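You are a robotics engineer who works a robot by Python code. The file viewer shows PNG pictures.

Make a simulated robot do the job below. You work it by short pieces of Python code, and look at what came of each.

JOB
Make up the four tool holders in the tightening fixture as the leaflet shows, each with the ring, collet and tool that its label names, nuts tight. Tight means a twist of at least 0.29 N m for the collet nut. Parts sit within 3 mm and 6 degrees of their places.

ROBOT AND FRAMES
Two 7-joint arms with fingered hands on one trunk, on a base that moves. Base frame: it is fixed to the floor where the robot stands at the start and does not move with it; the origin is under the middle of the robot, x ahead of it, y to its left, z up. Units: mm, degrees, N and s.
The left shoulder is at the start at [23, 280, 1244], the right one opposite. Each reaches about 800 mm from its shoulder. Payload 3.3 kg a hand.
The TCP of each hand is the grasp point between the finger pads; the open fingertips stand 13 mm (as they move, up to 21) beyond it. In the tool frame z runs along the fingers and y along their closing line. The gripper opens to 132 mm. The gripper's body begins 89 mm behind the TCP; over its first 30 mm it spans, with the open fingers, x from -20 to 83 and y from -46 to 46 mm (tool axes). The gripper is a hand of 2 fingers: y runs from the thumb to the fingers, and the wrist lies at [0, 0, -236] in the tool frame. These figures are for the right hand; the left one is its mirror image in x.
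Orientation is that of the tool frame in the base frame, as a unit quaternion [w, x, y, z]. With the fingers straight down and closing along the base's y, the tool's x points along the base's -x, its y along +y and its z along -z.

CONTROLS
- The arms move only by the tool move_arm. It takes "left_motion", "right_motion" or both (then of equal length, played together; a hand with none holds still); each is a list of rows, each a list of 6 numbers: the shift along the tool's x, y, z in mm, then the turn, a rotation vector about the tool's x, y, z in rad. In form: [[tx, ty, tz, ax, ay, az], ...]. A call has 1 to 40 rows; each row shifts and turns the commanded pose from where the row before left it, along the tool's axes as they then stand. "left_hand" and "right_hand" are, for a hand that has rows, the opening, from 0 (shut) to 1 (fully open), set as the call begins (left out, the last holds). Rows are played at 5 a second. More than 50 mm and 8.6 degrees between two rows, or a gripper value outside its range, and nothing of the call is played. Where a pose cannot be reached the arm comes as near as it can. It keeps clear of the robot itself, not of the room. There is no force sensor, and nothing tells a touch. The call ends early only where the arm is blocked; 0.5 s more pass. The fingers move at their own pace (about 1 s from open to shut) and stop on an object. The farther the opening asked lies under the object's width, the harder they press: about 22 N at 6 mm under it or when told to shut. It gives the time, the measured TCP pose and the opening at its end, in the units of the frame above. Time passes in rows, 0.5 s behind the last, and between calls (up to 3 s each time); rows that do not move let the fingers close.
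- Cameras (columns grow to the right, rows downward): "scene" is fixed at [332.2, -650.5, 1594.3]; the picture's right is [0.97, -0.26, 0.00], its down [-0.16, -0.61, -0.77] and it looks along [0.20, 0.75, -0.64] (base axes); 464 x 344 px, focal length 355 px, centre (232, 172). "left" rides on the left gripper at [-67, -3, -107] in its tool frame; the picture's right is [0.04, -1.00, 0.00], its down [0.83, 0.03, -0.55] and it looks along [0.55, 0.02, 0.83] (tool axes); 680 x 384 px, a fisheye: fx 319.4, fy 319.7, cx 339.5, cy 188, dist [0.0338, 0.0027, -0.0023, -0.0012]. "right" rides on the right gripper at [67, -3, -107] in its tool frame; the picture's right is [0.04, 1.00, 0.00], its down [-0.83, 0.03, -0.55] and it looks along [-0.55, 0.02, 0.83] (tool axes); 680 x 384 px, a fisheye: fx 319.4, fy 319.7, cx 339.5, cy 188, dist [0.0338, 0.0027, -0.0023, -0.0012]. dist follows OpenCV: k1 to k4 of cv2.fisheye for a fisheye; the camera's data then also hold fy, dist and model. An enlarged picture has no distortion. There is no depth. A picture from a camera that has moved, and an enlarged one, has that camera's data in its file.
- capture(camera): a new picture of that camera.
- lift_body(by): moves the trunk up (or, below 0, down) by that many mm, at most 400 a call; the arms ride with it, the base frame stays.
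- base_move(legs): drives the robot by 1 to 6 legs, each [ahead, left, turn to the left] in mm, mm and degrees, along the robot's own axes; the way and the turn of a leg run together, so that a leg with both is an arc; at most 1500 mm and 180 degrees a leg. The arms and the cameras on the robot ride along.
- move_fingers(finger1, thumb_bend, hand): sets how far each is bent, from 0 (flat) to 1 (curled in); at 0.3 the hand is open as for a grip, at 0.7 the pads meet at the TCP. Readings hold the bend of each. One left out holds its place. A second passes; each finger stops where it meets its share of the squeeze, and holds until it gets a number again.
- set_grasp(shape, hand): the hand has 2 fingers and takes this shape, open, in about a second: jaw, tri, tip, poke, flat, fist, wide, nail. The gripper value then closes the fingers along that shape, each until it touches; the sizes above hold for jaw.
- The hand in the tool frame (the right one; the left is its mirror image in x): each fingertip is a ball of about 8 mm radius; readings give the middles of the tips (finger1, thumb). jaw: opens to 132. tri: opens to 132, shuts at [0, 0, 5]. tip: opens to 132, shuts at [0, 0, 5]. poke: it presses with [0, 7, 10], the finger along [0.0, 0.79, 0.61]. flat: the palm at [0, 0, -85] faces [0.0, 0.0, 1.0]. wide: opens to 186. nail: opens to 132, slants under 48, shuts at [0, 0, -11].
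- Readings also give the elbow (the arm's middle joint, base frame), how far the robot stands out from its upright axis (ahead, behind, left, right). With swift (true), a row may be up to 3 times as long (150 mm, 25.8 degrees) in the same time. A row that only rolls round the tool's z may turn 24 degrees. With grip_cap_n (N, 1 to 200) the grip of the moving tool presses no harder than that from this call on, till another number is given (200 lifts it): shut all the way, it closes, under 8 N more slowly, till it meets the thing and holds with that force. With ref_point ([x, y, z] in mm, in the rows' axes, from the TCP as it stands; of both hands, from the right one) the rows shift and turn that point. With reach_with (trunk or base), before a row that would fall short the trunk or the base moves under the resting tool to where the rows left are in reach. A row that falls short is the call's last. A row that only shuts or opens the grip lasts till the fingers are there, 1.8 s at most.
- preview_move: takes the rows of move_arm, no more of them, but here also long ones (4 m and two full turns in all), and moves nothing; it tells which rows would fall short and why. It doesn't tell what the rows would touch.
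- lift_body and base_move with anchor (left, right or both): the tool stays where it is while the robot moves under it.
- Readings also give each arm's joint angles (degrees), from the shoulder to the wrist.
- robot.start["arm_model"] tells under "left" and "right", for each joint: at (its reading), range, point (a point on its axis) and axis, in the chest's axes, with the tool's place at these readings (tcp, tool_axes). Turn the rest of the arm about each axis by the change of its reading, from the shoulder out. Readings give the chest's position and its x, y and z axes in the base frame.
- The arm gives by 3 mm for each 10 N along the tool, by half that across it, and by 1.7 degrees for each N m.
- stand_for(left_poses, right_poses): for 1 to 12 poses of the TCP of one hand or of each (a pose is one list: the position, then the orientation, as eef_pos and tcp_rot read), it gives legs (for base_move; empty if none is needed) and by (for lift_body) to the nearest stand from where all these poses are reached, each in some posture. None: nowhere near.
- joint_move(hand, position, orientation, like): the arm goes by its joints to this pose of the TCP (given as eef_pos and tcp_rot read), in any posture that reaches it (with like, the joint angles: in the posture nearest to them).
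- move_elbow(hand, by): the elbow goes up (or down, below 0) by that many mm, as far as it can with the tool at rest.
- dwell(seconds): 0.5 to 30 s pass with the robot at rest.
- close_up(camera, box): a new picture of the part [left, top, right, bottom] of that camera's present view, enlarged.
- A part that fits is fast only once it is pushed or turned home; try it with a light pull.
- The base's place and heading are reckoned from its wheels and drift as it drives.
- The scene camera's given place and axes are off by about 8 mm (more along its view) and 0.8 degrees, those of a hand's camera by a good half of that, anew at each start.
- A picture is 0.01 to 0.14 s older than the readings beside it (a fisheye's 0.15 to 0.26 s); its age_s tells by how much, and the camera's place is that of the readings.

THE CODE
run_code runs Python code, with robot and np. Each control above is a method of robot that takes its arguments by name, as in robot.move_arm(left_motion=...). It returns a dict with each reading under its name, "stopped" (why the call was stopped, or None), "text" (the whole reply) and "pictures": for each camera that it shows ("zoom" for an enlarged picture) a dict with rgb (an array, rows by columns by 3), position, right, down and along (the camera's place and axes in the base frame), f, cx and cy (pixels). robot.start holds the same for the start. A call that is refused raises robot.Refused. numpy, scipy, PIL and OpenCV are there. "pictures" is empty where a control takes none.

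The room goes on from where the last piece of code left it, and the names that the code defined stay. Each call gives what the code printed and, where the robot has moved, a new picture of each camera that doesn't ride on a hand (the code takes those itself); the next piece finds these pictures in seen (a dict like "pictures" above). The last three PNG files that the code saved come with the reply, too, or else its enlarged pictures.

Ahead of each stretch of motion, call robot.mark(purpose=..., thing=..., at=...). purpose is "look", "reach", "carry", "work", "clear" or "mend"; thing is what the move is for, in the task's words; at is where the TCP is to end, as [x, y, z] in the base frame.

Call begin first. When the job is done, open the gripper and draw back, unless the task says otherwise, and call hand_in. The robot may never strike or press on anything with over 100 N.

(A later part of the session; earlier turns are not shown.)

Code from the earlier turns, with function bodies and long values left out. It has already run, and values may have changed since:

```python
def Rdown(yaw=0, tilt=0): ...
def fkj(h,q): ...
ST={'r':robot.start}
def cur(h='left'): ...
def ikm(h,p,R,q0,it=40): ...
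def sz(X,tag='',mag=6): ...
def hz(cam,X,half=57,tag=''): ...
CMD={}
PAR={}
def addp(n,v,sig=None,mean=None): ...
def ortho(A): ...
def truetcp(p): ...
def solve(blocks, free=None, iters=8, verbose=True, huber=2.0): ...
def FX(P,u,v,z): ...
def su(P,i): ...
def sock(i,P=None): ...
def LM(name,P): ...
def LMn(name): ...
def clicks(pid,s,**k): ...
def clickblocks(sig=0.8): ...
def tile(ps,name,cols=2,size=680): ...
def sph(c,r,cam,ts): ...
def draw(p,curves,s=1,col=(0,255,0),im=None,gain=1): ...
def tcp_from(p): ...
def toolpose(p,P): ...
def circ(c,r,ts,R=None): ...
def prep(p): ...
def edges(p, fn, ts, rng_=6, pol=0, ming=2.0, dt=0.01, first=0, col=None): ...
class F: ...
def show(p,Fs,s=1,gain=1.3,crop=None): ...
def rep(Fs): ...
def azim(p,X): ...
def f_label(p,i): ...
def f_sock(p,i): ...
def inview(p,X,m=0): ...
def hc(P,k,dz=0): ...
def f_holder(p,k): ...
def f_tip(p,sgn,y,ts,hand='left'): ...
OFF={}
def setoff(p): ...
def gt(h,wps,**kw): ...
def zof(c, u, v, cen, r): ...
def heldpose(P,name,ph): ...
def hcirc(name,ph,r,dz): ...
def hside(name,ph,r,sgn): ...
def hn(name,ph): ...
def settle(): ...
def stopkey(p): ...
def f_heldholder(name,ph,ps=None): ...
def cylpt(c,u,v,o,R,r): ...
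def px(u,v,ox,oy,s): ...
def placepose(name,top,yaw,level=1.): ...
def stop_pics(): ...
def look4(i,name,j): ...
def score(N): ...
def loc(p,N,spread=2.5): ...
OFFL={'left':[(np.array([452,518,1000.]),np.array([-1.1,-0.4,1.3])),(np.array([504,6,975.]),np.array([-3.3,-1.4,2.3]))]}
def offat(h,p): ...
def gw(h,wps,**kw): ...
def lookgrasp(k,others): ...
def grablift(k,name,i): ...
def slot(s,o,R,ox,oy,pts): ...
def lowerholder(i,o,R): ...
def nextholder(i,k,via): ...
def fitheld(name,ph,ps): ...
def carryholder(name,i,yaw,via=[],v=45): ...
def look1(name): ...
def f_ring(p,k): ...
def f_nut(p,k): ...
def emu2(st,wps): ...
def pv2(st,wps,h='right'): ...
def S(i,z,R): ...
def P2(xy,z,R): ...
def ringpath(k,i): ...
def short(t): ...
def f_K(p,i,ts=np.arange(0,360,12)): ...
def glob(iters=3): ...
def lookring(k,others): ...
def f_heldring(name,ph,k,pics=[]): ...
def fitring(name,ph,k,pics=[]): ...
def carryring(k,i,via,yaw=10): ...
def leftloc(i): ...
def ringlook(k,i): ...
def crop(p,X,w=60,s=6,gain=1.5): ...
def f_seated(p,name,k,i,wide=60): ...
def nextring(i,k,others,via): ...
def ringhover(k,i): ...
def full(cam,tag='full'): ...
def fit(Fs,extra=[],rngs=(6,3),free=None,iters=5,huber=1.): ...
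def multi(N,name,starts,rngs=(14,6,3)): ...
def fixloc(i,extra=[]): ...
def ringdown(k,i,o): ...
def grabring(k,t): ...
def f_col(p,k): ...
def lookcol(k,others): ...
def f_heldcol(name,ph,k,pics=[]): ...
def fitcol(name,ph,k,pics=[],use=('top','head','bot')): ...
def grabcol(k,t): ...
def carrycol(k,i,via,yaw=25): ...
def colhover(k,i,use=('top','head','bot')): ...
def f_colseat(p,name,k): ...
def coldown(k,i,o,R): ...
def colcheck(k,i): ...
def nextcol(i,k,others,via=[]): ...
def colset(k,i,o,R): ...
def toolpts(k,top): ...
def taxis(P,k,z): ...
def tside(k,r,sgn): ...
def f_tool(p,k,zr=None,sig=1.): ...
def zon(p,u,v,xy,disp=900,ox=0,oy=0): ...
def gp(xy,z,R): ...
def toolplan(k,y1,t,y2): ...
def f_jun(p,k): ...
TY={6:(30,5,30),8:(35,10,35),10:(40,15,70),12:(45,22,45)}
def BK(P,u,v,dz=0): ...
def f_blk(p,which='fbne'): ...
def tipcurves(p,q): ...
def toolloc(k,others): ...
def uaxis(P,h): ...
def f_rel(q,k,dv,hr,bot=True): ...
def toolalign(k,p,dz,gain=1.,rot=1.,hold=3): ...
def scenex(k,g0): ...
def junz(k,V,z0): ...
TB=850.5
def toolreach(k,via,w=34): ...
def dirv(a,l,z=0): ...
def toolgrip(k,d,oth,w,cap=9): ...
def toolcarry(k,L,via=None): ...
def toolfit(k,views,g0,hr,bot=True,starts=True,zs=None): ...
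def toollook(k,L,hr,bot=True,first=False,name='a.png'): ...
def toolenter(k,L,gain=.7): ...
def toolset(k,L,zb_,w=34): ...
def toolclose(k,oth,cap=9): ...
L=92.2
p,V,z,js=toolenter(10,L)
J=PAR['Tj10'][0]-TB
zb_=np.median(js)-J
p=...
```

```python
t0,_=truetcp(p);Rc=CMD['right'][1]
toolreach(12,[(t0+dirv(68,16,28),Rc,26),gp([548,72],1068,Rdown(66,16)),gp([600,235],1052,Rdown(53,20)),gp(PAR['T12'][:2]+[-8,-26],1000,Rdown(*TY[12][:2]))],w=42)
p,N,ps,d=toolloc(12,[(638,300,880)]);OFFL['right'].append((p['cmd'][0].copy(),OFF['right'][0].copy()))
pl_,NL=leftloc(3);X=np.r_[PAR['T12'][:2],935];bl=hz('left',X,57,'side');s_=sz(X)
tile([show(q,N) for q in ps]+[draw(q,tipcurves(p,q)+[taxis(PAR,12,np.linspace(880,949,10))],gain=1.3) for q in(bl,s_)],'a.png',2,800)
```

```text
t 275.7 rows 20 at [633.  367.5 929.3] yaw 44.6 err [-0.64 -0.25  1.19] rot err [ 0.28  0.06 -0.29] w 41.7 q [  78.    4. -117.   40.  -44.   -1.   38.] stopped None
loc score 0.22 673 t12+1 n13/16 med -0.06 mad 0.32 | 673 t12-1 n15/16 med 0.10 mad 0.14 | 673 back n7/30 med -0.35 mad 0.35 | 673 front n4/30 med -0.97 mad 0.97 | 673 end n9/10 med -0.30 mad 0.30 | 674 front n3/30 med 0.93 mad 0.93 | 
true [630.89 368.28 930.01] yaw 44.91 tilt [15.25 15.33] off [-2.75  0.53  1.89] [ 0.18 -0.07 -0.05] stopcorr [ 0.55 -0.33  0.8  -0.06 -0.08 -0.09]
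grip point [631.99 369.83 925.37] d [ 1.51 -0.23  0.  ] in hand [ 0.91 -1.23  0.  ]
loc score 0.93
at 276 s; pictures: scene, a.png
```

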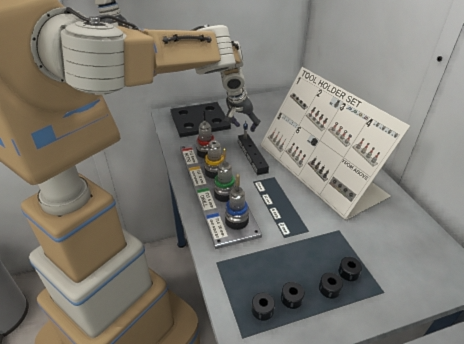

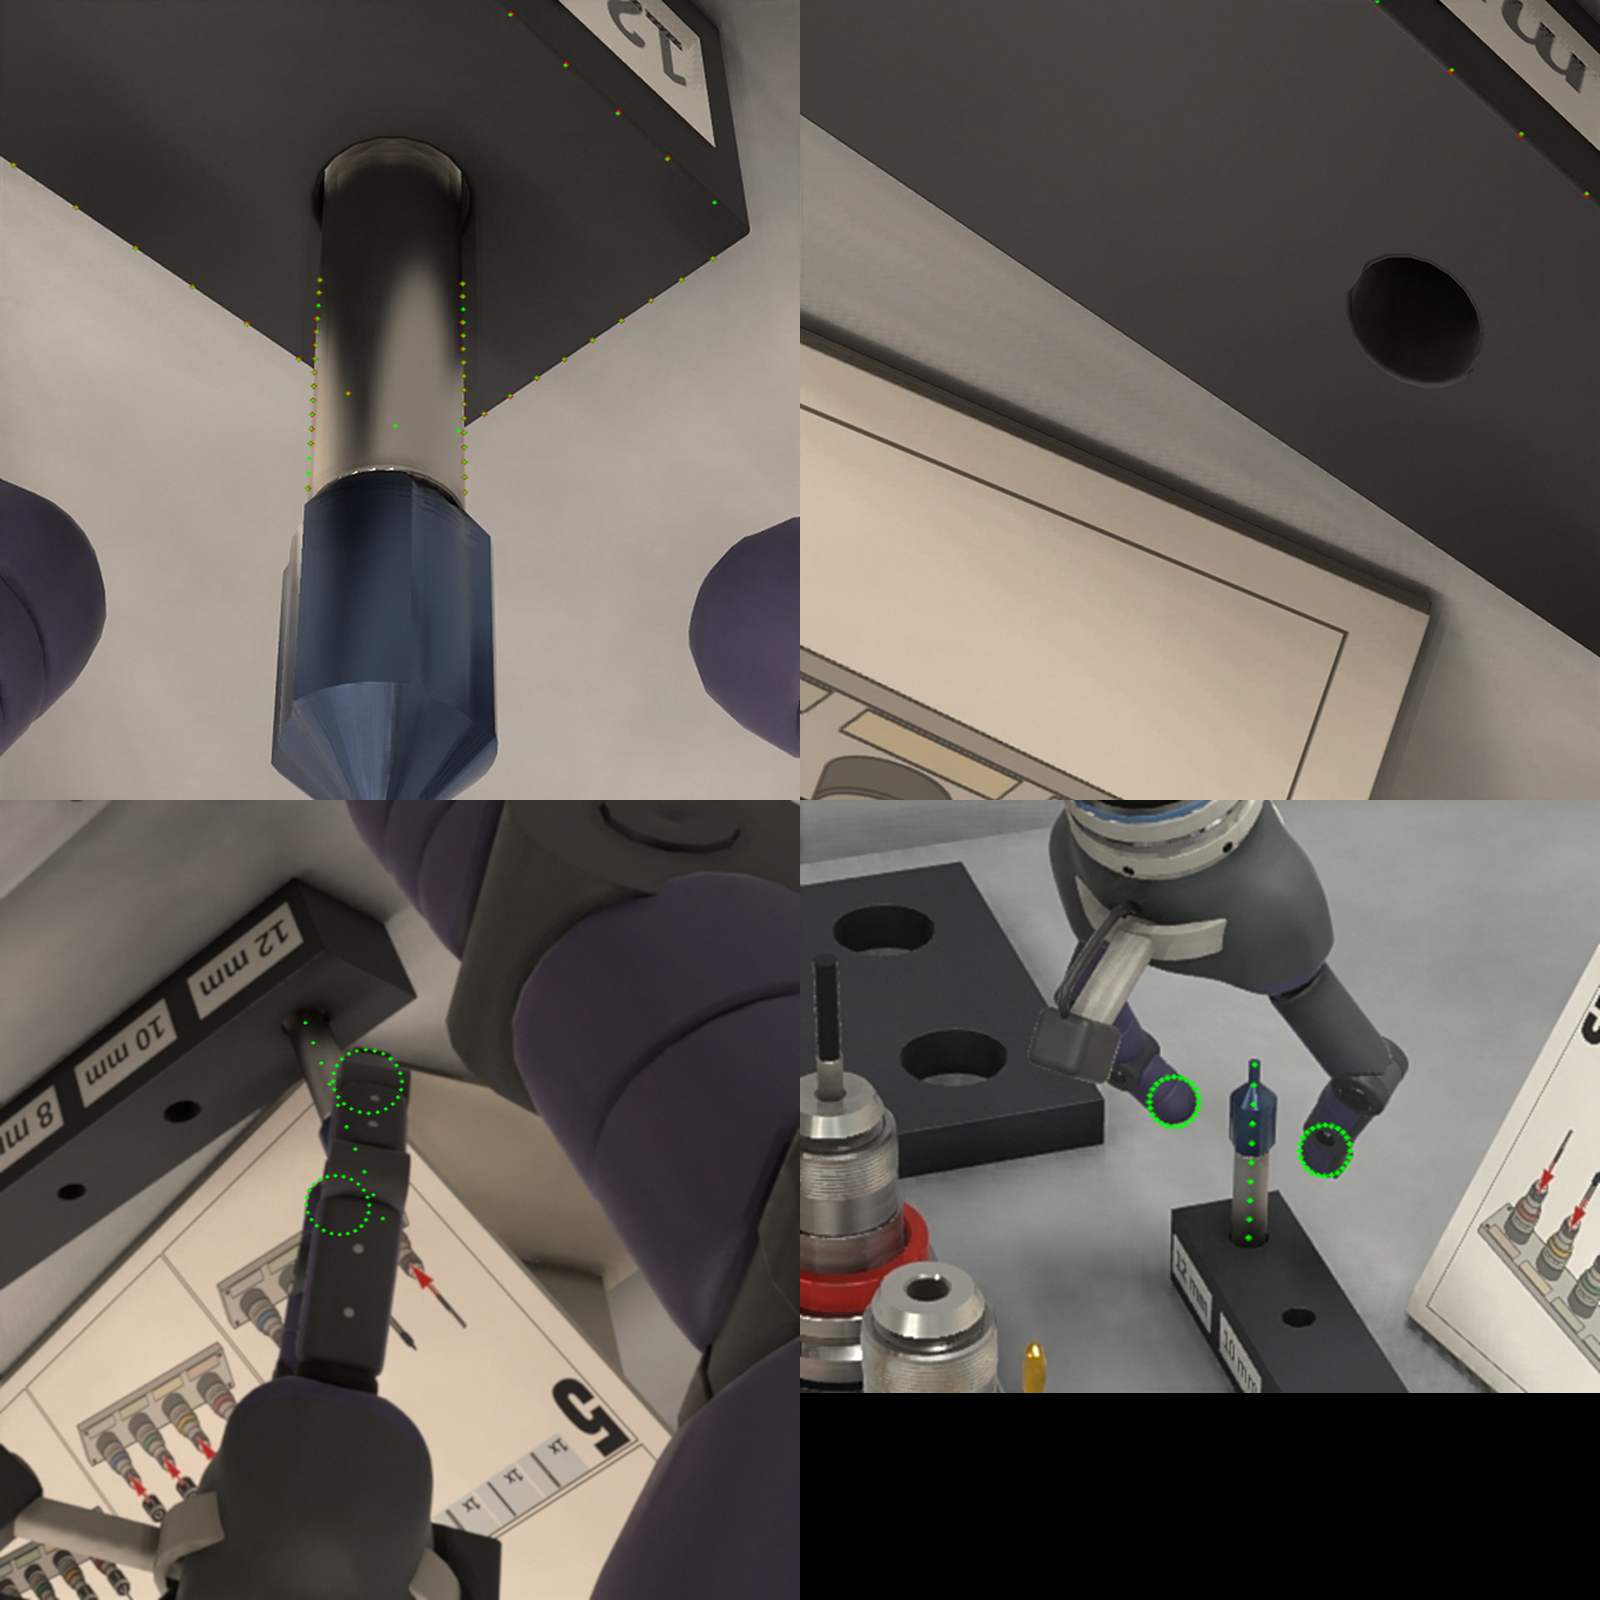

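```python
PAR['Tj12'][0]=915;G=f_jun(ps[0],12);fit(G,rngs=(12,4),free=lambda n:n=='Tj12');rep(G);print(PAR['Tj12'])
p,d,L=toolgrip(12,d,[(636,330,880)],24)
```

```text
673 j12 n8/8 med -0.04 mad 0.62 | 
[915.95]
t 276.8 rows 1 at [635.2 367.6 929.8] yaw 44.6 err [0.05 0.09 1.69] rot err [ 0.13  0.12 -0.3 ] w 29.0 q [  78.    4. -117.   40.  -44.   -0.   37.] stopped None
loc score 0.23 681 t12+1 n15/16 med 0.00 mad 0.35 | 681 t12-1 n16/16 med 0.15 mad 0.19 | 681 back n7/30 med -0.53 mad 0.67 | 681 front n3/30 med -1.17 mad 1.17 | 681 end n9/10 med -0.26 mad 0.26 | 682 front n6/30 med 0.41 mad 0.85 | 
true [632.76 367.72 930.35] yaw 44.93 tilt [15.19 15.32] off [-2.39  0.2   2.24] [ 0.16 -0.   -0.03] stopcorr [ 1.43 -1.33  0.61 -0.13 -0.11 -0.04]
grip point [633.86 369.27 925.72] d [-0.36  0.33  0.  ] in hand [-0.02  0.48  0.  ]
t 278.6 rows 3 at [635.1 367.6 929.5] yaw 44.6 err [-0.05  0.09  1.39] rot err [ 0.13  0.12 -0.3 ] w 12.5 q [  78.    4. -118.   40.  -44.   -0.   37.] stopped None
loc score 0.20 684 t12+1 n12/16 med -0.16 mad 0.20 | 684 t12-1 n16/16 med 0.10 mad 0.24 | 684 back n7/30 med 0.08 mad 0.12 | 684 front n3/30 med -1.72 mad 1.72 | 685 front n6/30 med -0.22 mad 0.88 | 
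true [632.51 368.6  930.6 ] yaw 44.88 tilt [15.06 15.45] off [-2.64  1.08  2.48] [ 0.3   0.13 -0.  ] stopcorr [ 1.2  -0.45  1.17  0.01  0.01 -0.02]
grip point [633.6  370.16 925.96] d [-0.1  -0.56  0.  ] in hand [-0.46 -0.33  0.  ]
tips [[  0.   12.5   4.5]
 [  0.2 -13.8   3.9]] L 75.465417085191
loc score 0.93
at 279 s; pictures: scene, a.png
```

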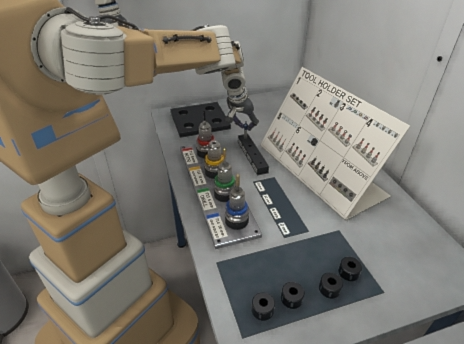

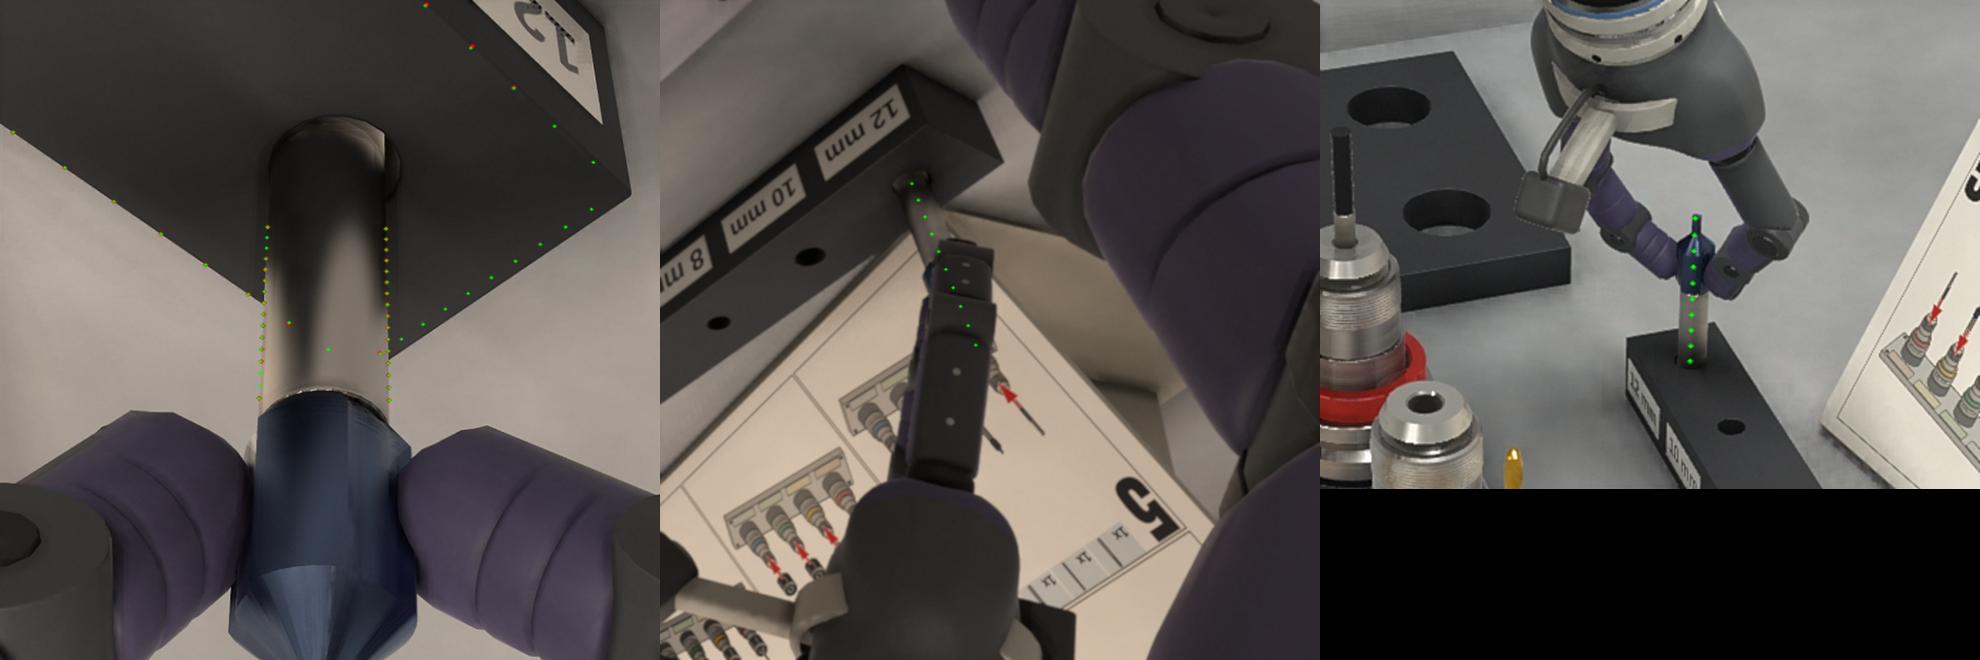

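```python
L=75.3;toolcarry(12,L)
p,V=toollook(12,L,(3,60),first=True)
```

```text
t 282.8 rows 14 at [ 494.4  222.4 1064.7] yaw 44.6 err [ 0.94 -0.63  1.76] rot err [ 0.13  0.12 -0.3 ] w 12.5 q [ 104.   30. -114.  127.  -68.  -22.   87.] stopped None
loc score 0.98 692 lab1 n32/32 med -0.01 mad 0.07 | 
true [ 493.53  223.14 1064.89] yaw 44.78 tilt [15.08 15.39] off [0.07 0.11 1.95] [ 0.26  0.13 -0.11] stopcorr [ 0.87  0.18 -0.27  0.01 -0.01 -0.05]
loc score 0.93 
grip [ 494.85  224.48 1060.26]
693 s+1 n24/24 med -0.10 mad 0.14 | 693 s-1 n20/24 med 0.16 mad 0.16 | 697 s+1 n24/24 med -0.05 mad 0.25 | 697 s-1 n24/24 med 0.38 mad 0.51 | 698 s+1 n24/24 med 0.24 mad 0.47 | 698 s-1 n24/24 med -0.11 mad 0.23 | 693 bot n8/8 med -0.06 mad 0.06 | 697 bot n6/8 med 0.16 mad 0.20 | 
score 0.72 bottom - collet [ 2.29 -1.58  4.97] lean deg [-0.45  0.51] [array([-0.13, -0.02,  0.11]), array([-0.26, -0.28,  0.04]), array([-0.34,  0.15,  0.05])]
grip length 75.3 axis-grip in hand [-0.29 -0.15  0.  ]
at 283 s; pictures: scene, a.png
```

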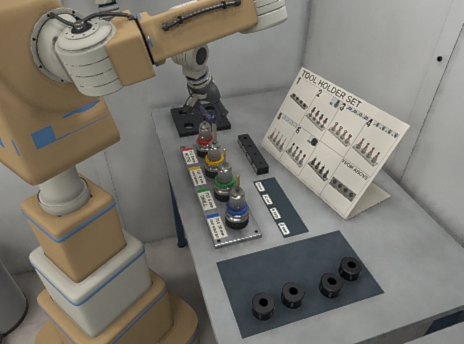

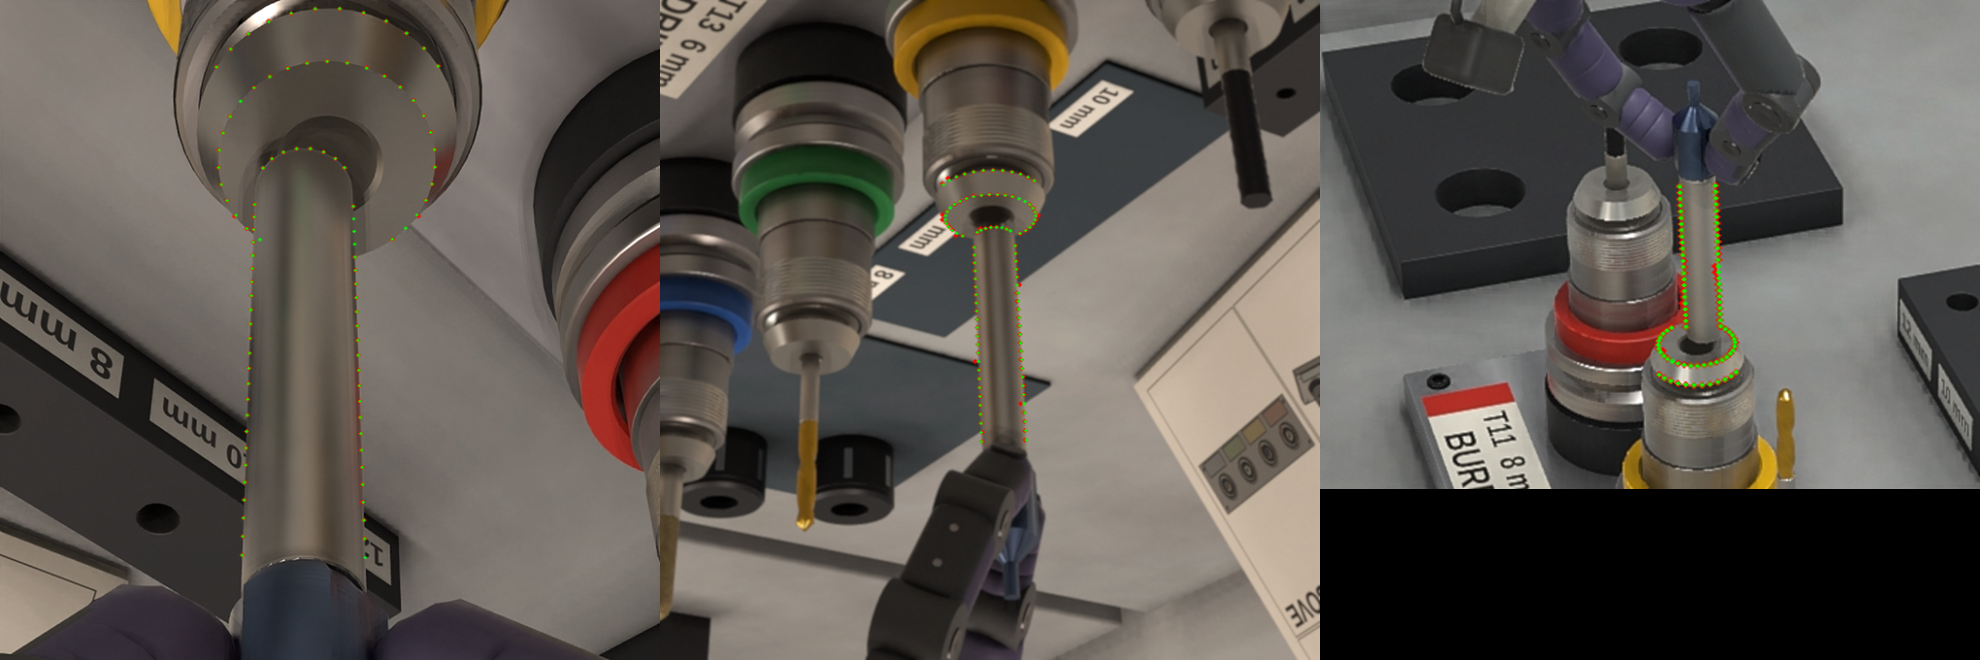

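```python
g1=toolalign(12,p,-3.0,rot=1,hold=0);settle()
p,V=toollook(12,L,(3,58))
```

```text
t 284.1 rows 1 at [ 492.5  222.7 1060.4] yaw 44.5 err [ 0.71 -1.19  0.45] rot err [-0.25  0.23 -0.25] w 12.5 q [ 103.   30. -114.  127.  -68.  -23.   87.] stopped None
loc score 0.94 700 lab1 n32/32 med -0.02 mad 0.14 | 
true [ 490.31  224.37 1061.93] yaw 44.68 tilt [14.68 15.4 ] off [-1.48  0.48  1.99] [-0.24  0.11 -0.08] stopcorr [ 0.99 -0.03  0.71  0.04  0.   -0.09]
loc score 0.93 
grip [ 491.59  225.72 1057.29]
701 s+1 n24/24 med -0.09 mad 0.13 | 701 s-1 n20/24 med 0.09 mad 0.16 | 705 s+1 n24/24 med 0.08 mad 0.20 | 705 s-1 n23/24 med 0.25 mad 0.52 | 706 s+1 n24/24 med 0.26 mad 0.58 | 706 s-1 n23/24 med 0.06 mad 0.50 | 701 bot n8/8 med -0.09 mad 0.12 | 705 bot n8/8 med 0.27 mad 0.27 | 
score 0.65 bottom - collet [-1.39 -0.5   1.84] lean deg [-0.01  0.54] [array([-0.18,  0.19,  0.25]), array([-0.28, -0.24,  0.04]), array([-0.25,  0.13,  0.04])]
grip length 75.5 axis-grip in hand [-0.26 -0.33  0.  ]
at 285 s; pictures: scene, a.png
```

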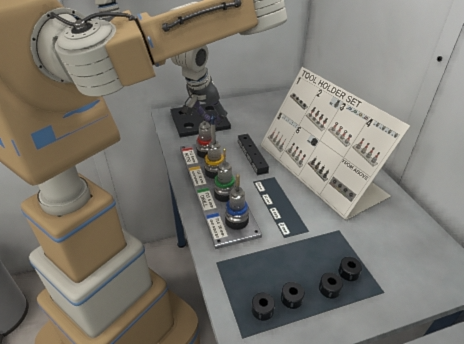

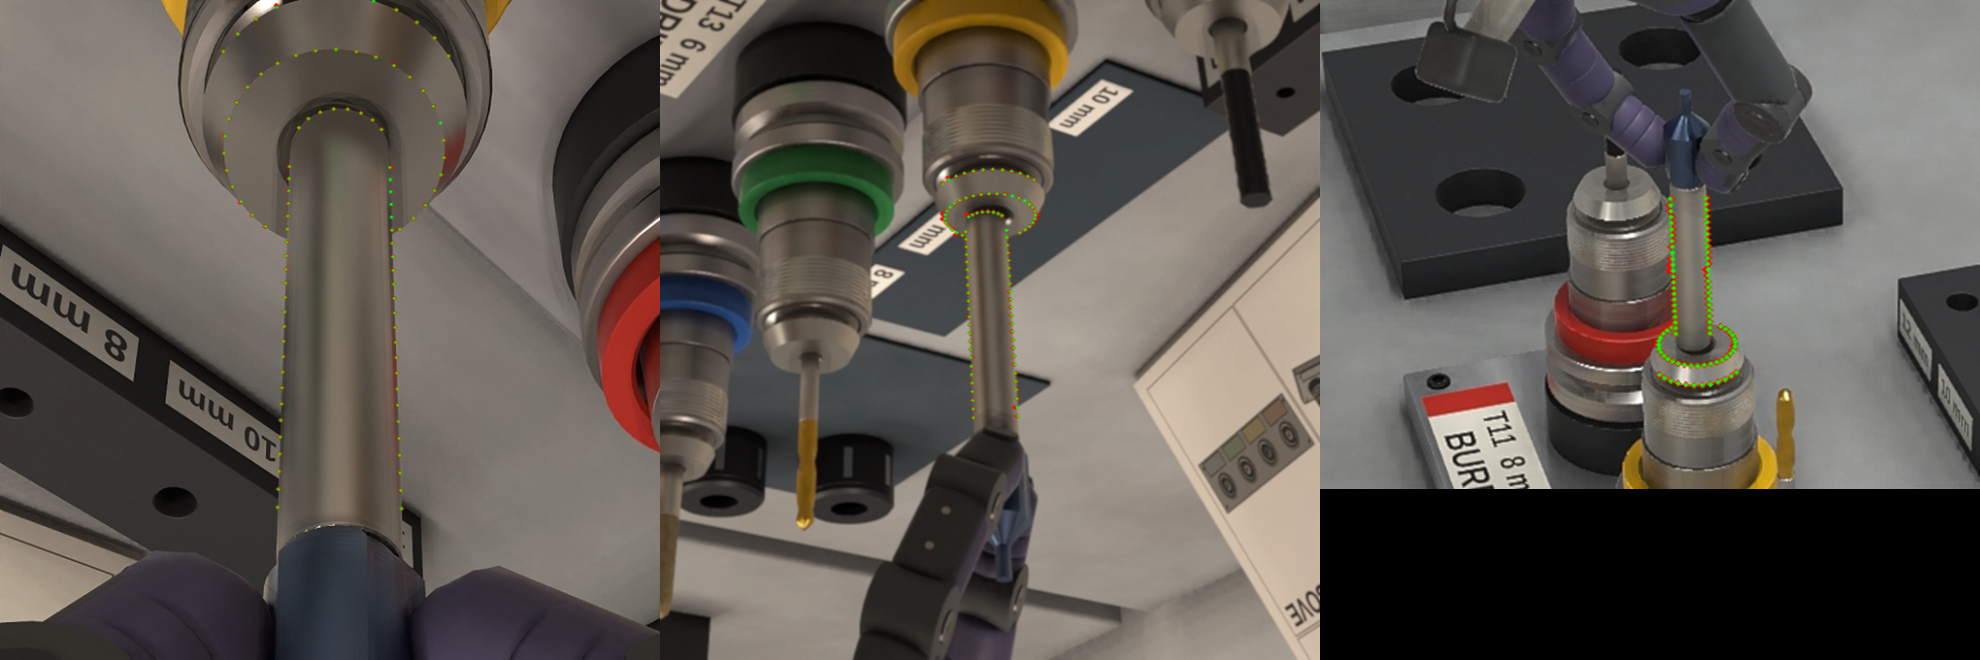

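```python
g1=toolalign(12,p,-1.0,gain=.8,rot=0,hold=0);settle()
p,V=toollook(12,L,(3,58))
```

```text
t 284.9 rows 1 at [ 492.9  224.4 1060.8] yaw 44.5 err [-0.01  0.11  1.85] rot err [-0.25  0.23 -0.25] w 12.5 q [ 103.   30. -114.  126.  -68.  -22.   86.] stopped None
loc score 0.98 708 lab1 n32/32 med -0.00 mad 0.06 | 
true [ 492.02  224.74 1061.02] yaw 44.57 tilt [14.58 15.5 ] off [-0.88  0.45  2.07] [-0.13  0.23 -0.13] stopcorr [ 1.66  0.65 -1.04  0.01 -0.01 -0.05]
loc score 0.92 
grip [ 493.3   226.09 1056.37]
709 s+1 n24/24 med -0.09 mad 0.16 | 709 s-1 n22/24 med 0.21 mad 0.27 | 713 s+1 n24/24 med -0.03 mad 0.26 | 713 s-1 n23/24 med 0.22 mad 0.47 | 714 s+1 n24/24 med 0.18 mad 0.64 | 714 s-1 n24/24 med -0.72 mad 0.89 | 709 bot n8/8 med -0.04 mad 0.10 | 713 bot n6/8 med 0.26 mad 0.27 | 
score 0.65 bottom - collet [0.07 0.24 1.09] lean deg [0.03 0.35] [array([-0.14, -0.05,  0.17]), array([-0.28, -0.26,  0.05]), array([-0.47,  0.16,  0.05])]
grip length 75.3 axis-grip in hand [-0.31 -0.12  0.  ]
at 285 s; pictures: scene, a.png
```

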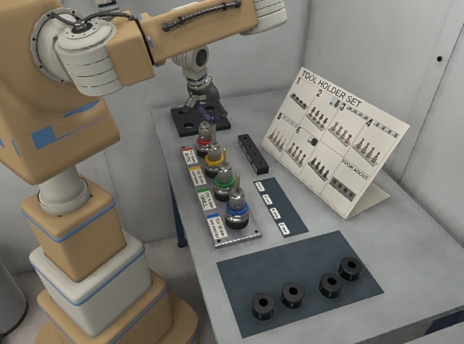

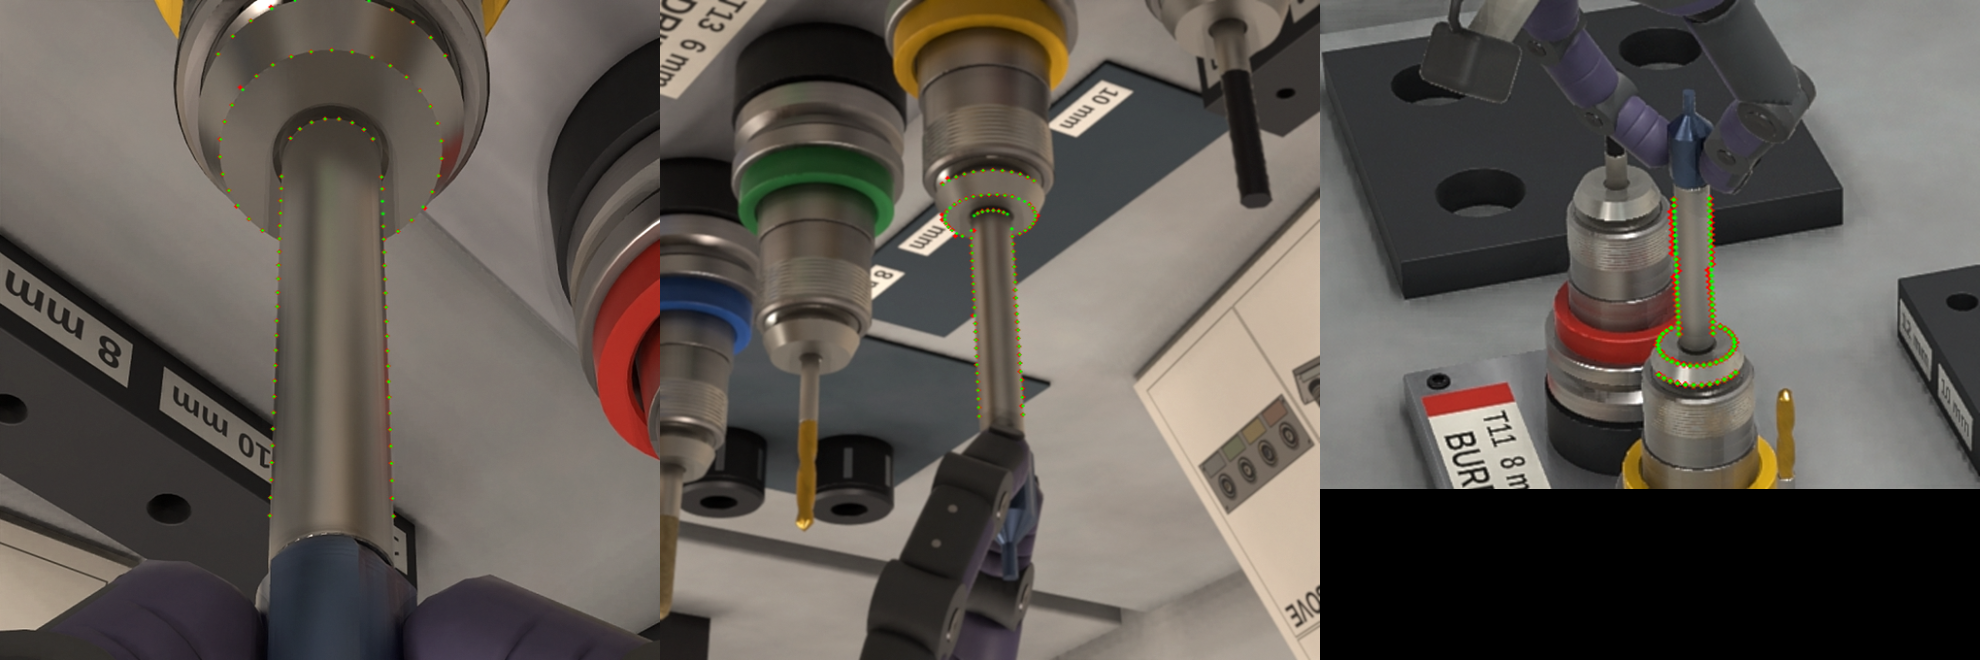

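```python
p,V,z,_=toolenter(12,L);J=PAR['Tj12'][0]-TB;js=junz(12,V,z+J);zb_=js[0]-J;print(z,zb_)
if abs(zb_-z)<1.3 and zb_<976 and abs(js[0]-z-J)>1e-3:p,V=toolset(12,L,zb_,w=42)
```

```text
t 286.9 rows 5 at [ 493.6  224.3 1051.9] yaw 44.6 err [0.75 0.18 1.95] rot err [ 0.14  0.12 -0.06] w 12.5 q [ 102.   30. -114.  126.  -67.  -25.   86.] stopped None
loc score 0.99 716 lab1 n32/32 med 0.01 mad 0.06 | 
true [ 492.04  225.82 1052.12] yaw 44.53 tilt [14.64 15.84] off [-0.81  1.7   2.17] [ 0.23  0.16 -0.08] stopcorr [ 1.79  0.18  0.63  0.02 -0.01 -0.01]
loc score 0.93 
grip [ 493.32  227.21 1047.49]
717 s+1 n24/24 med -0.22 mad 0.26 | 717 s-1 n20/24 med 0.22 mad 0.22 | 721 s+1 n24/24 med 0.09 mad 0.26 | 721 s-1 n23/24 med 0.20 mad 0.50 | 722 s+1 n24/24 med 0.06 mad 0.73 | 722 s-1 n24/24 med -0.55 mad 0.99 | 
score 0.61 bottom - collet [-0.15  0.22 -7.75] lean deg [0.2 1.2] [array([-0.04, -0.  ,  0.07]), array([-0.23, -0.23,  0.06]), array([-0.49,  0.17,  0.05])]
grip length 75.3 axis-grip in hand [-0.35 -0.12  0.  ]
junction z per view [np.float64(1037.72), np.float64(1036.3), np.float64(1037.8)] expected 1037.64
972.186582449478 972.2688579821757
[-0.09 -1.43  0.  ] -46.46885798217579
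t 289.2 rows 8 at [ 492.9  222.8 1005.4] yaw 44.6 err [0.14 0.11 1.92] rot err [ 0.24  0.17 -0.04] w 12.5 q [  94.   30. -116.  121.  -62.  -32.   80.] stopped None
t 290.6 rows 2 at [ 492.9  222.8 1005.8] yaw 44.5 err [0.14 0.11 2.32] rot err [ 0.26  0.18 -0.14] w 42.2 q [  94.   30. -116.  122.  -62.  -32.   80.] stopped None
loc score 0.95 724 lab1 n32/32 med 0.03 mad 0.13 | 
true [ 491.15  223.69 1005.73] yaw 44.53 tilt [14.65 15.8 ] off [-1.61  1.    2.25] [ 0.19  0.15 -0.1 ] stopcorr [0.7  1.02 0.73 0.07 0.   0.02]
loc score 0.92 
725 s+1 n24/24 med 0.07 mad 0.26 | 725 s-1 n13/24 med 0.02 mad 0.48 | 729 s-1 n24/24 med -0.02 mad 0.12 | 730 s+1 n11/24 med -0.65 mad 0.65 | 730 s-1 n24/24 med 0.38 mad 0.73 | 
score 0.46 bottom - collet [ -0.43  -0.77 -55.14] lean deg [0.81 0.94] [array([-0.14,  0.09,  0.29]), array([-0.35, -0.28,  0.1 ]), array([-0.31,  0.13,  0.03])]
junction z per view [np.float64(989.77), np.float64(991.06), np.float64(990.24)] expected 990.25
at 291 s; pictures: scene, a.png
```

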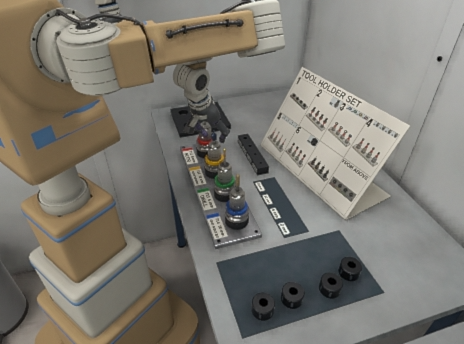

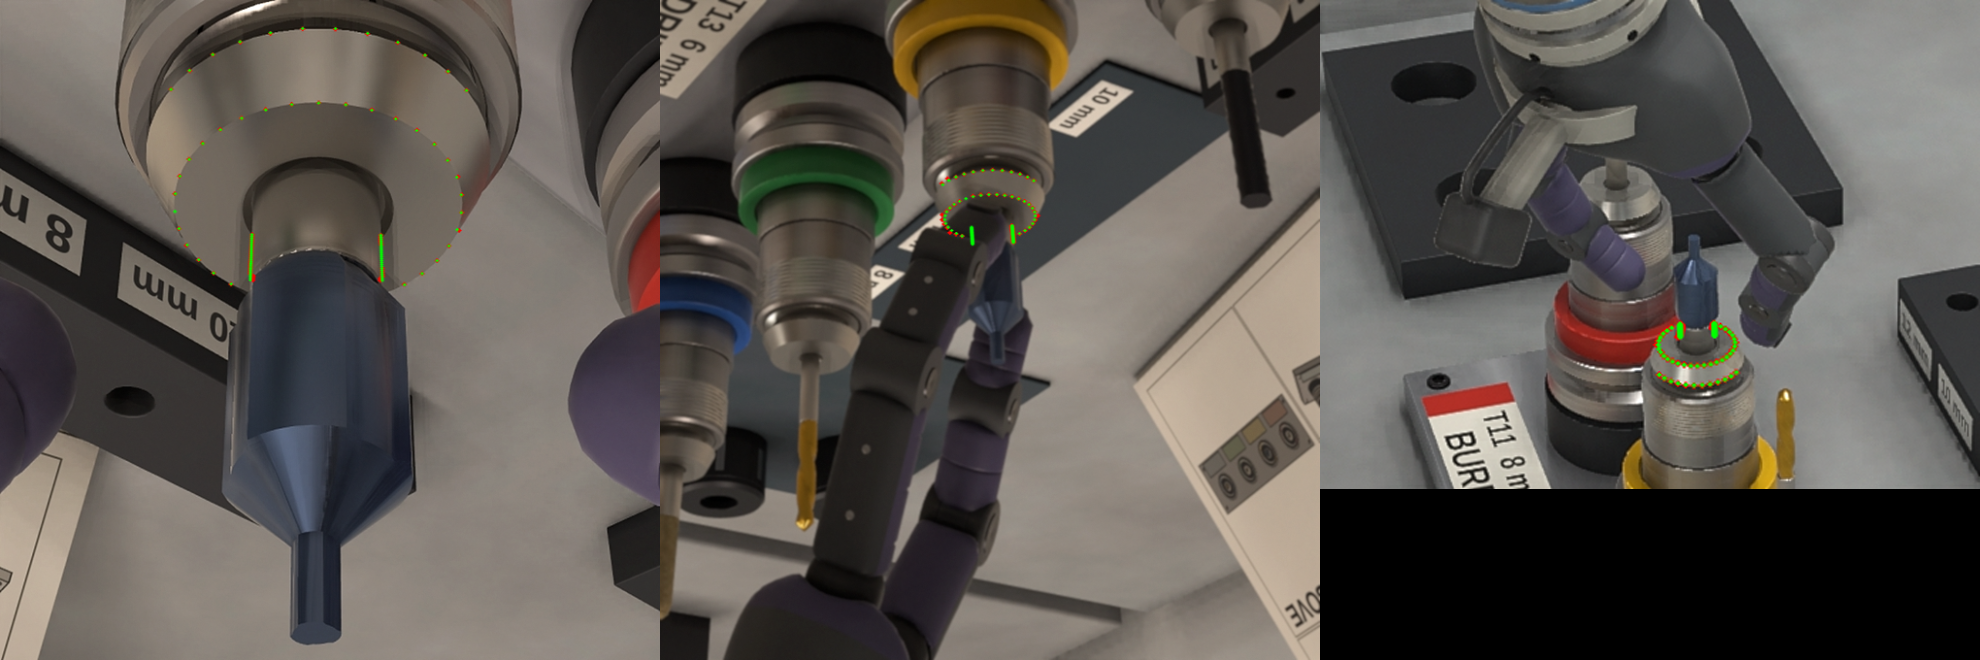

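```python
print([k for k in ST['r'] if 'chest' in k],ST['r'].get('chest'))
ch=ST['r']['chest'] if 'chest' in ST['r'] else None
print({k:ST['r'][k] for k in ST['r'] if 'chest' in k})
```

```text
['chest position', 'chest axes'] None
{'chest position': [68.3, 150.8, 1372.8], 'chest axes': [[0.788, 0.6156, -0.0057], [-0.6156, 0.788, 0.0001], [0.0045, 0.0034, 1.0]]}
at 291 s; pictures: none, as the robot has not moved
```

```python
CP=np.array(ST['r']['chest position']);CA=np.array(ST['r']['chest axes']).T
qn=np.array(ST['r']['right_joint angles']);x,B,_,_=fkj('right',qn);print(CP+CA@x,cur('right')[0])
def marg(p,R,sh=(0,0,0),q0=None):
    q0=np.array([90,50,-115,110,-65,-5,0.]) if q0 is None else q0
    q,e,m,P=ikm('right',CA.T@(np.array(p,float)-CP-sh),CA.T@R,q0,80);return q,e,m
pts={**{'N%dlo'%k:np.r_[PAR['N%d'%k],876] for k in(1,2,3,4)},**{'N%dhi'%k:np.r_[PAR['N%d'%k],960] for k in(1,2,4)},**{'S%dhi'%k:np.r_[PAR['Q%d'%k][:2],1064] for k in(1,2,3,4)},**{'S%dlo'%k:np.r_[PAR['Q%d'%k][:2],972] for k in(1,4)}}
for sh in[(0,0,0),(0,0,-50),(0,-50,0),(0,-50,-40)]:
    print(sh)
    for n,P_ in pts.items():
        q,e,m=marg(P_,Rdown(60),np.array(sh));print('  ',n,np.round(q),'e %.1f m %.1f'%(e,m)) if sh==(0,0,0) else print(n,'%.0f/%.0f'%(e,m),end='; ')
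    print()
```

```text
[ 490.73  222.77 1007.93] [ 492.8  222.7 1005.8]
(0, 0, 0)
   N1lo [  5.  95. -76.  99. -19.  -3. -20.] e 0.0 m 45.4
   N2lo [ 13.  88. -66.  83. -37.   4. -26.] e 0.0 m 47.0
   N3lo [ 53.  70. -98.  45. -48.  20. -39.] e 0.0 m 35.7
   N4lo [  49.   47. -146.    2.   -3.   61.    9.] e 3.2 m 0.5
   N1hi [ 12. 110. -77. 112. -24.  -0. -17.] e 0.0 m 32.0
   N2hi [  7. 103. -58.  97. -38.   7. -19.] e 0.0 m 44.1
   N4hi [  78.   58. -129.   26.  -56.   39.  -39.] e 0.0 m 17.7
   S1hi [ 105.   -1. -123.   71.  -63.   25.   51.] e 0.0 m 21.3
   S2hi [ 110.   21. -122.  103.  -62.   13.   57.] e 0.0 m 22.0
   S3hi [ 113.   42. -125.  123.  -66.    5.   54.] e 0.0 m 18.4
   S4hi [ 121.   66. -131.  133.  -73.    1.   41.] e 0.0 m 10.7
   S1lo [  90.   -3. -121.   59.  -63.   15.   43.] e 0.0 m 20.3
   S4lo [  91.   66. -118.  123.  -66.  -14.   32.] e 0.0 m 18.0

(0, 0, -50)
N1lo 0/37; N2lo 0/46; N3lo 0/27; N4lo 0/13; N1hi 0/26; N2hi 0/36; N4hi 0/17; S1hi 0/21; S2hi 0/22; S3hi 0/17; S4hi 0/8; S1lo 0/21; S4lo 0/14; 
(0, -50, 0)
N1lo 0/40; N2lo 0/40; N3lo 0/33; N4lo 0/9; N1hi 0/26; N2hi 0/38; N4hi 0/23; S1hi 0/8; S2hi 0/22; S3hi 0/20; S4hi 0/15; S1lo 0/3; S4lo 0/20; 
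(0, -50, -40)
N1lo 0/33; N2lo 0/37; N3lo 0/27; N4lo 0/21; N1hi 0/21; N2hi 0/37; N4hi 0/17; S1hi 0/8; S2hi 0/22; S3hi 0/20; S4hi 0/13; S1lo 0/6; S4lo 0/17;
at 291 s; pictures: none, as the robot has not moved
```

```python
t0,_=truetcp(p);Rc=CMD['right'][1];NZ=877.5
robot.mark(purpose='reach',thing='collet nut',at=[*map(float,PAR['N1']),NZ])
gw('right',[(t0+dirv(45,14,32),Rc,26),(np.array([545,215,1068.]),Rdown(55,17)),(np.array([585,80,1070.]),Rdown(85,9)),(np.array([560,-110,1010.]),Rdown(122,2)),(np.r_[PAR['N1']+[8,16],935],Rdown(148)),(np.r_[PAR['N1'],912],Rdown(150),26),(np.r_[PAR['N1'],NZ],Rdown(150),18)],opening=68/132,hold=1);settle()
p=full('right');a=hz('right',np.r_[PAR['N1'],875],110,'nut');s=sz(np.r_[PAR['N1'],890])
N=f_nut(a,1);loc(p,N);rep(N);t,R=setoff(p);print('d',PAR['N1']-(t+5*R[:,2])[:2])
tile([p,show(a,N,gain=2.5),draw(s,tipcurves(p,s),gain=1.8)],'a.png',3,660)
```

```text
t 296.8 rows 24 at [ 497.7 -254.2  878.2] yaw 150.0 err [-0.87  0.57  2.38] rot err [ 0.03  0.11 -0.02] w 67.3 q [  83.  100. -141.   99.  -32.   -6. -117.] stopped None
loc score 0.52 732 nh1 n20/20 med 0.34 mad 0.45 | 732 nb1 n12/14 med -0.62 mad 0.67 | 
true [ 496.14 -252.9   876.46] yaw 150.07 tilt [-0.2  -0.07] off [-2.44  1.87  0.64] [-0.07  0.2   0.07] stopcorr [-0.68  2.05 -0.3  -0.04 -0.06  0.  ]
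d [ 1.62 -1.41]
at 297 s; pictures: scene, a.png
```

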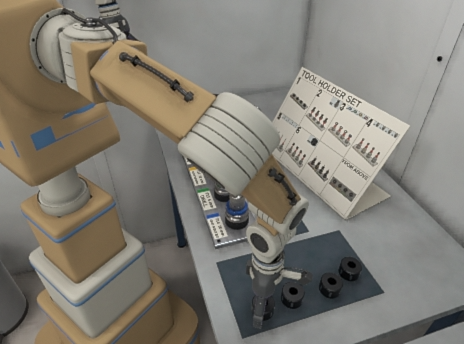

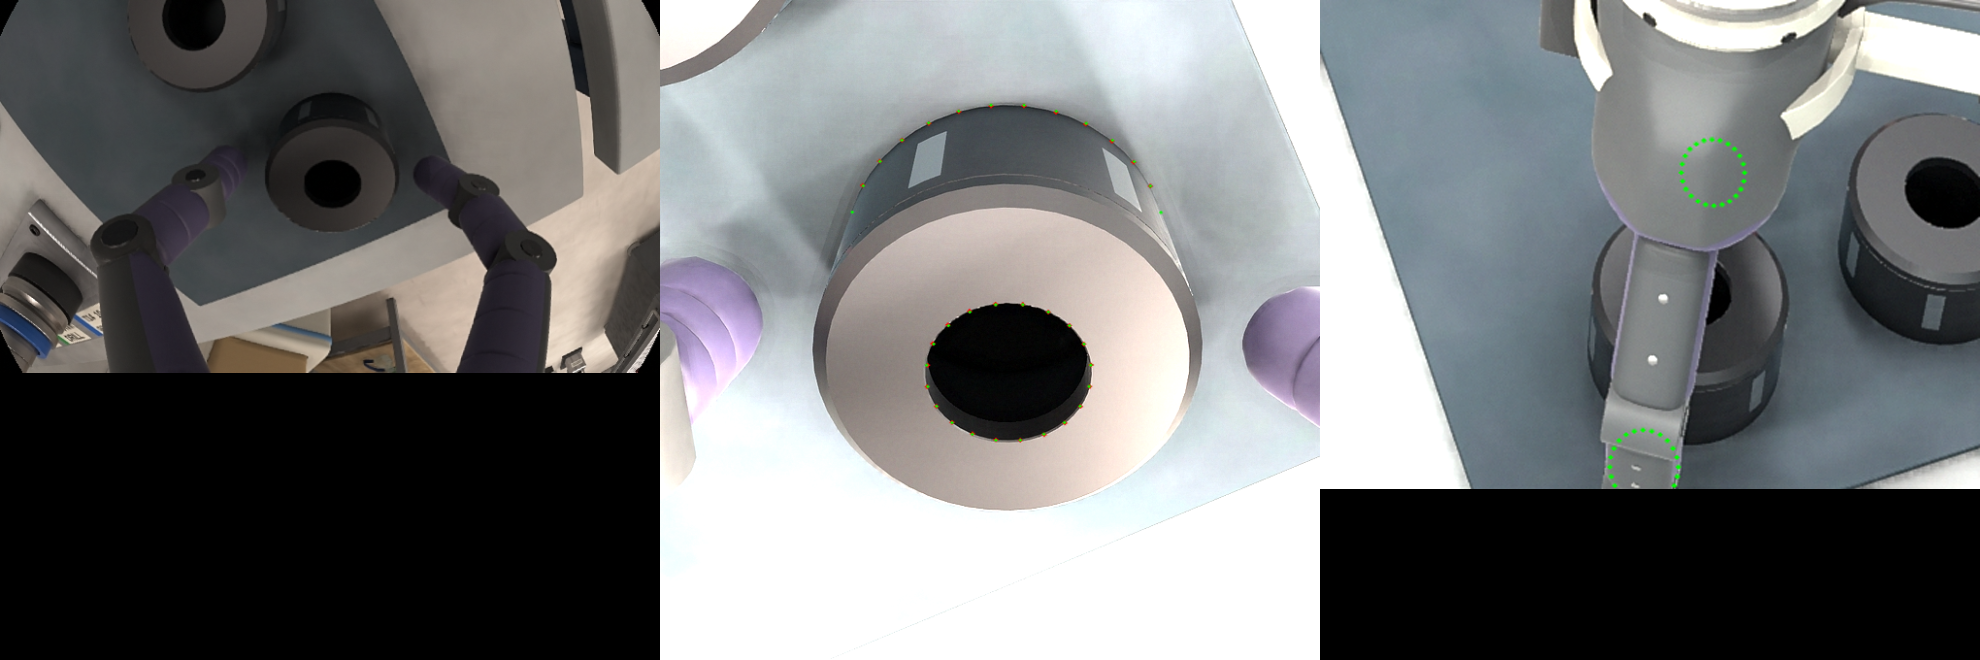

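```python
addp('ng2',[10.5,23,25,2,32],[.5,1,.02,1,1])
def f_heldnut(name,ph,pics=[],base=True,hole=True):
    o,_=heldpose(PAR,name,ph);az=azim(ph,o);n=hn(name,ph)[:1]+['ng2'];g=lambda i,s=1:(lambda P:s*P['ng2'][i])
    L=[F(ph,n,hcirc(name,ph,g(1),0),np.arange(0,360,10),'top',ming=.7),
       F(ph,n,hcirc(name,ph,g(2),g(3,-1)),az+np.linspace(-60,60,14),'cham',ming=.6)]
    if hole:L.append(F(ph,n,hcirc(name,ph,g(0),0),np.arange(0,360,15),'hole',ming=1.))
    if base:L.append(F(ph,n,hcirc(name,ph,g(2),g(4,-1)),az+np.linspace(-50,50,12),'base',ming=.6,sig=1.5))
    return L
t,R=truetcp(p);addp('gn',np.r_[R.T@(np.r_[PAR['N1'],885.2]-t),0,0],[4,4,3,.002,.002]);print(PAR['gn'])
G=f_heldnut('gn',a);S_=fit(G,rngs=(6,3,3),free=lambda n:n in('gn','ng2'));rep(G);print(PAR['gn'],PAR['ng2'],S_)
tile([show(a,G,gain=1.6)],'a.png',1,1000)
```

```text
[ 2.07  0.45 -8.74  0.    0.  ]
732 top n35/36 med -0.03 mad 0.25 | 732 cham n12/14 med -0.01 mad 0.07 | 732 hole n24/24 med -0.05 mad 0.43 | 732 base n12/12 med -0.06 mad 0.18 | 
[ 1.34  0.4  -7.63  0.    0.  ] [10.54 22.96 25.    1.82 31.89] {'gn': array([0.19, 0.03, 0.3 , 0.  , 0.  ]), 'ng2': array([0.04, 0.08, 0.02, 0.27, 0.45])}
at 297 s; pictures: a.png
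```

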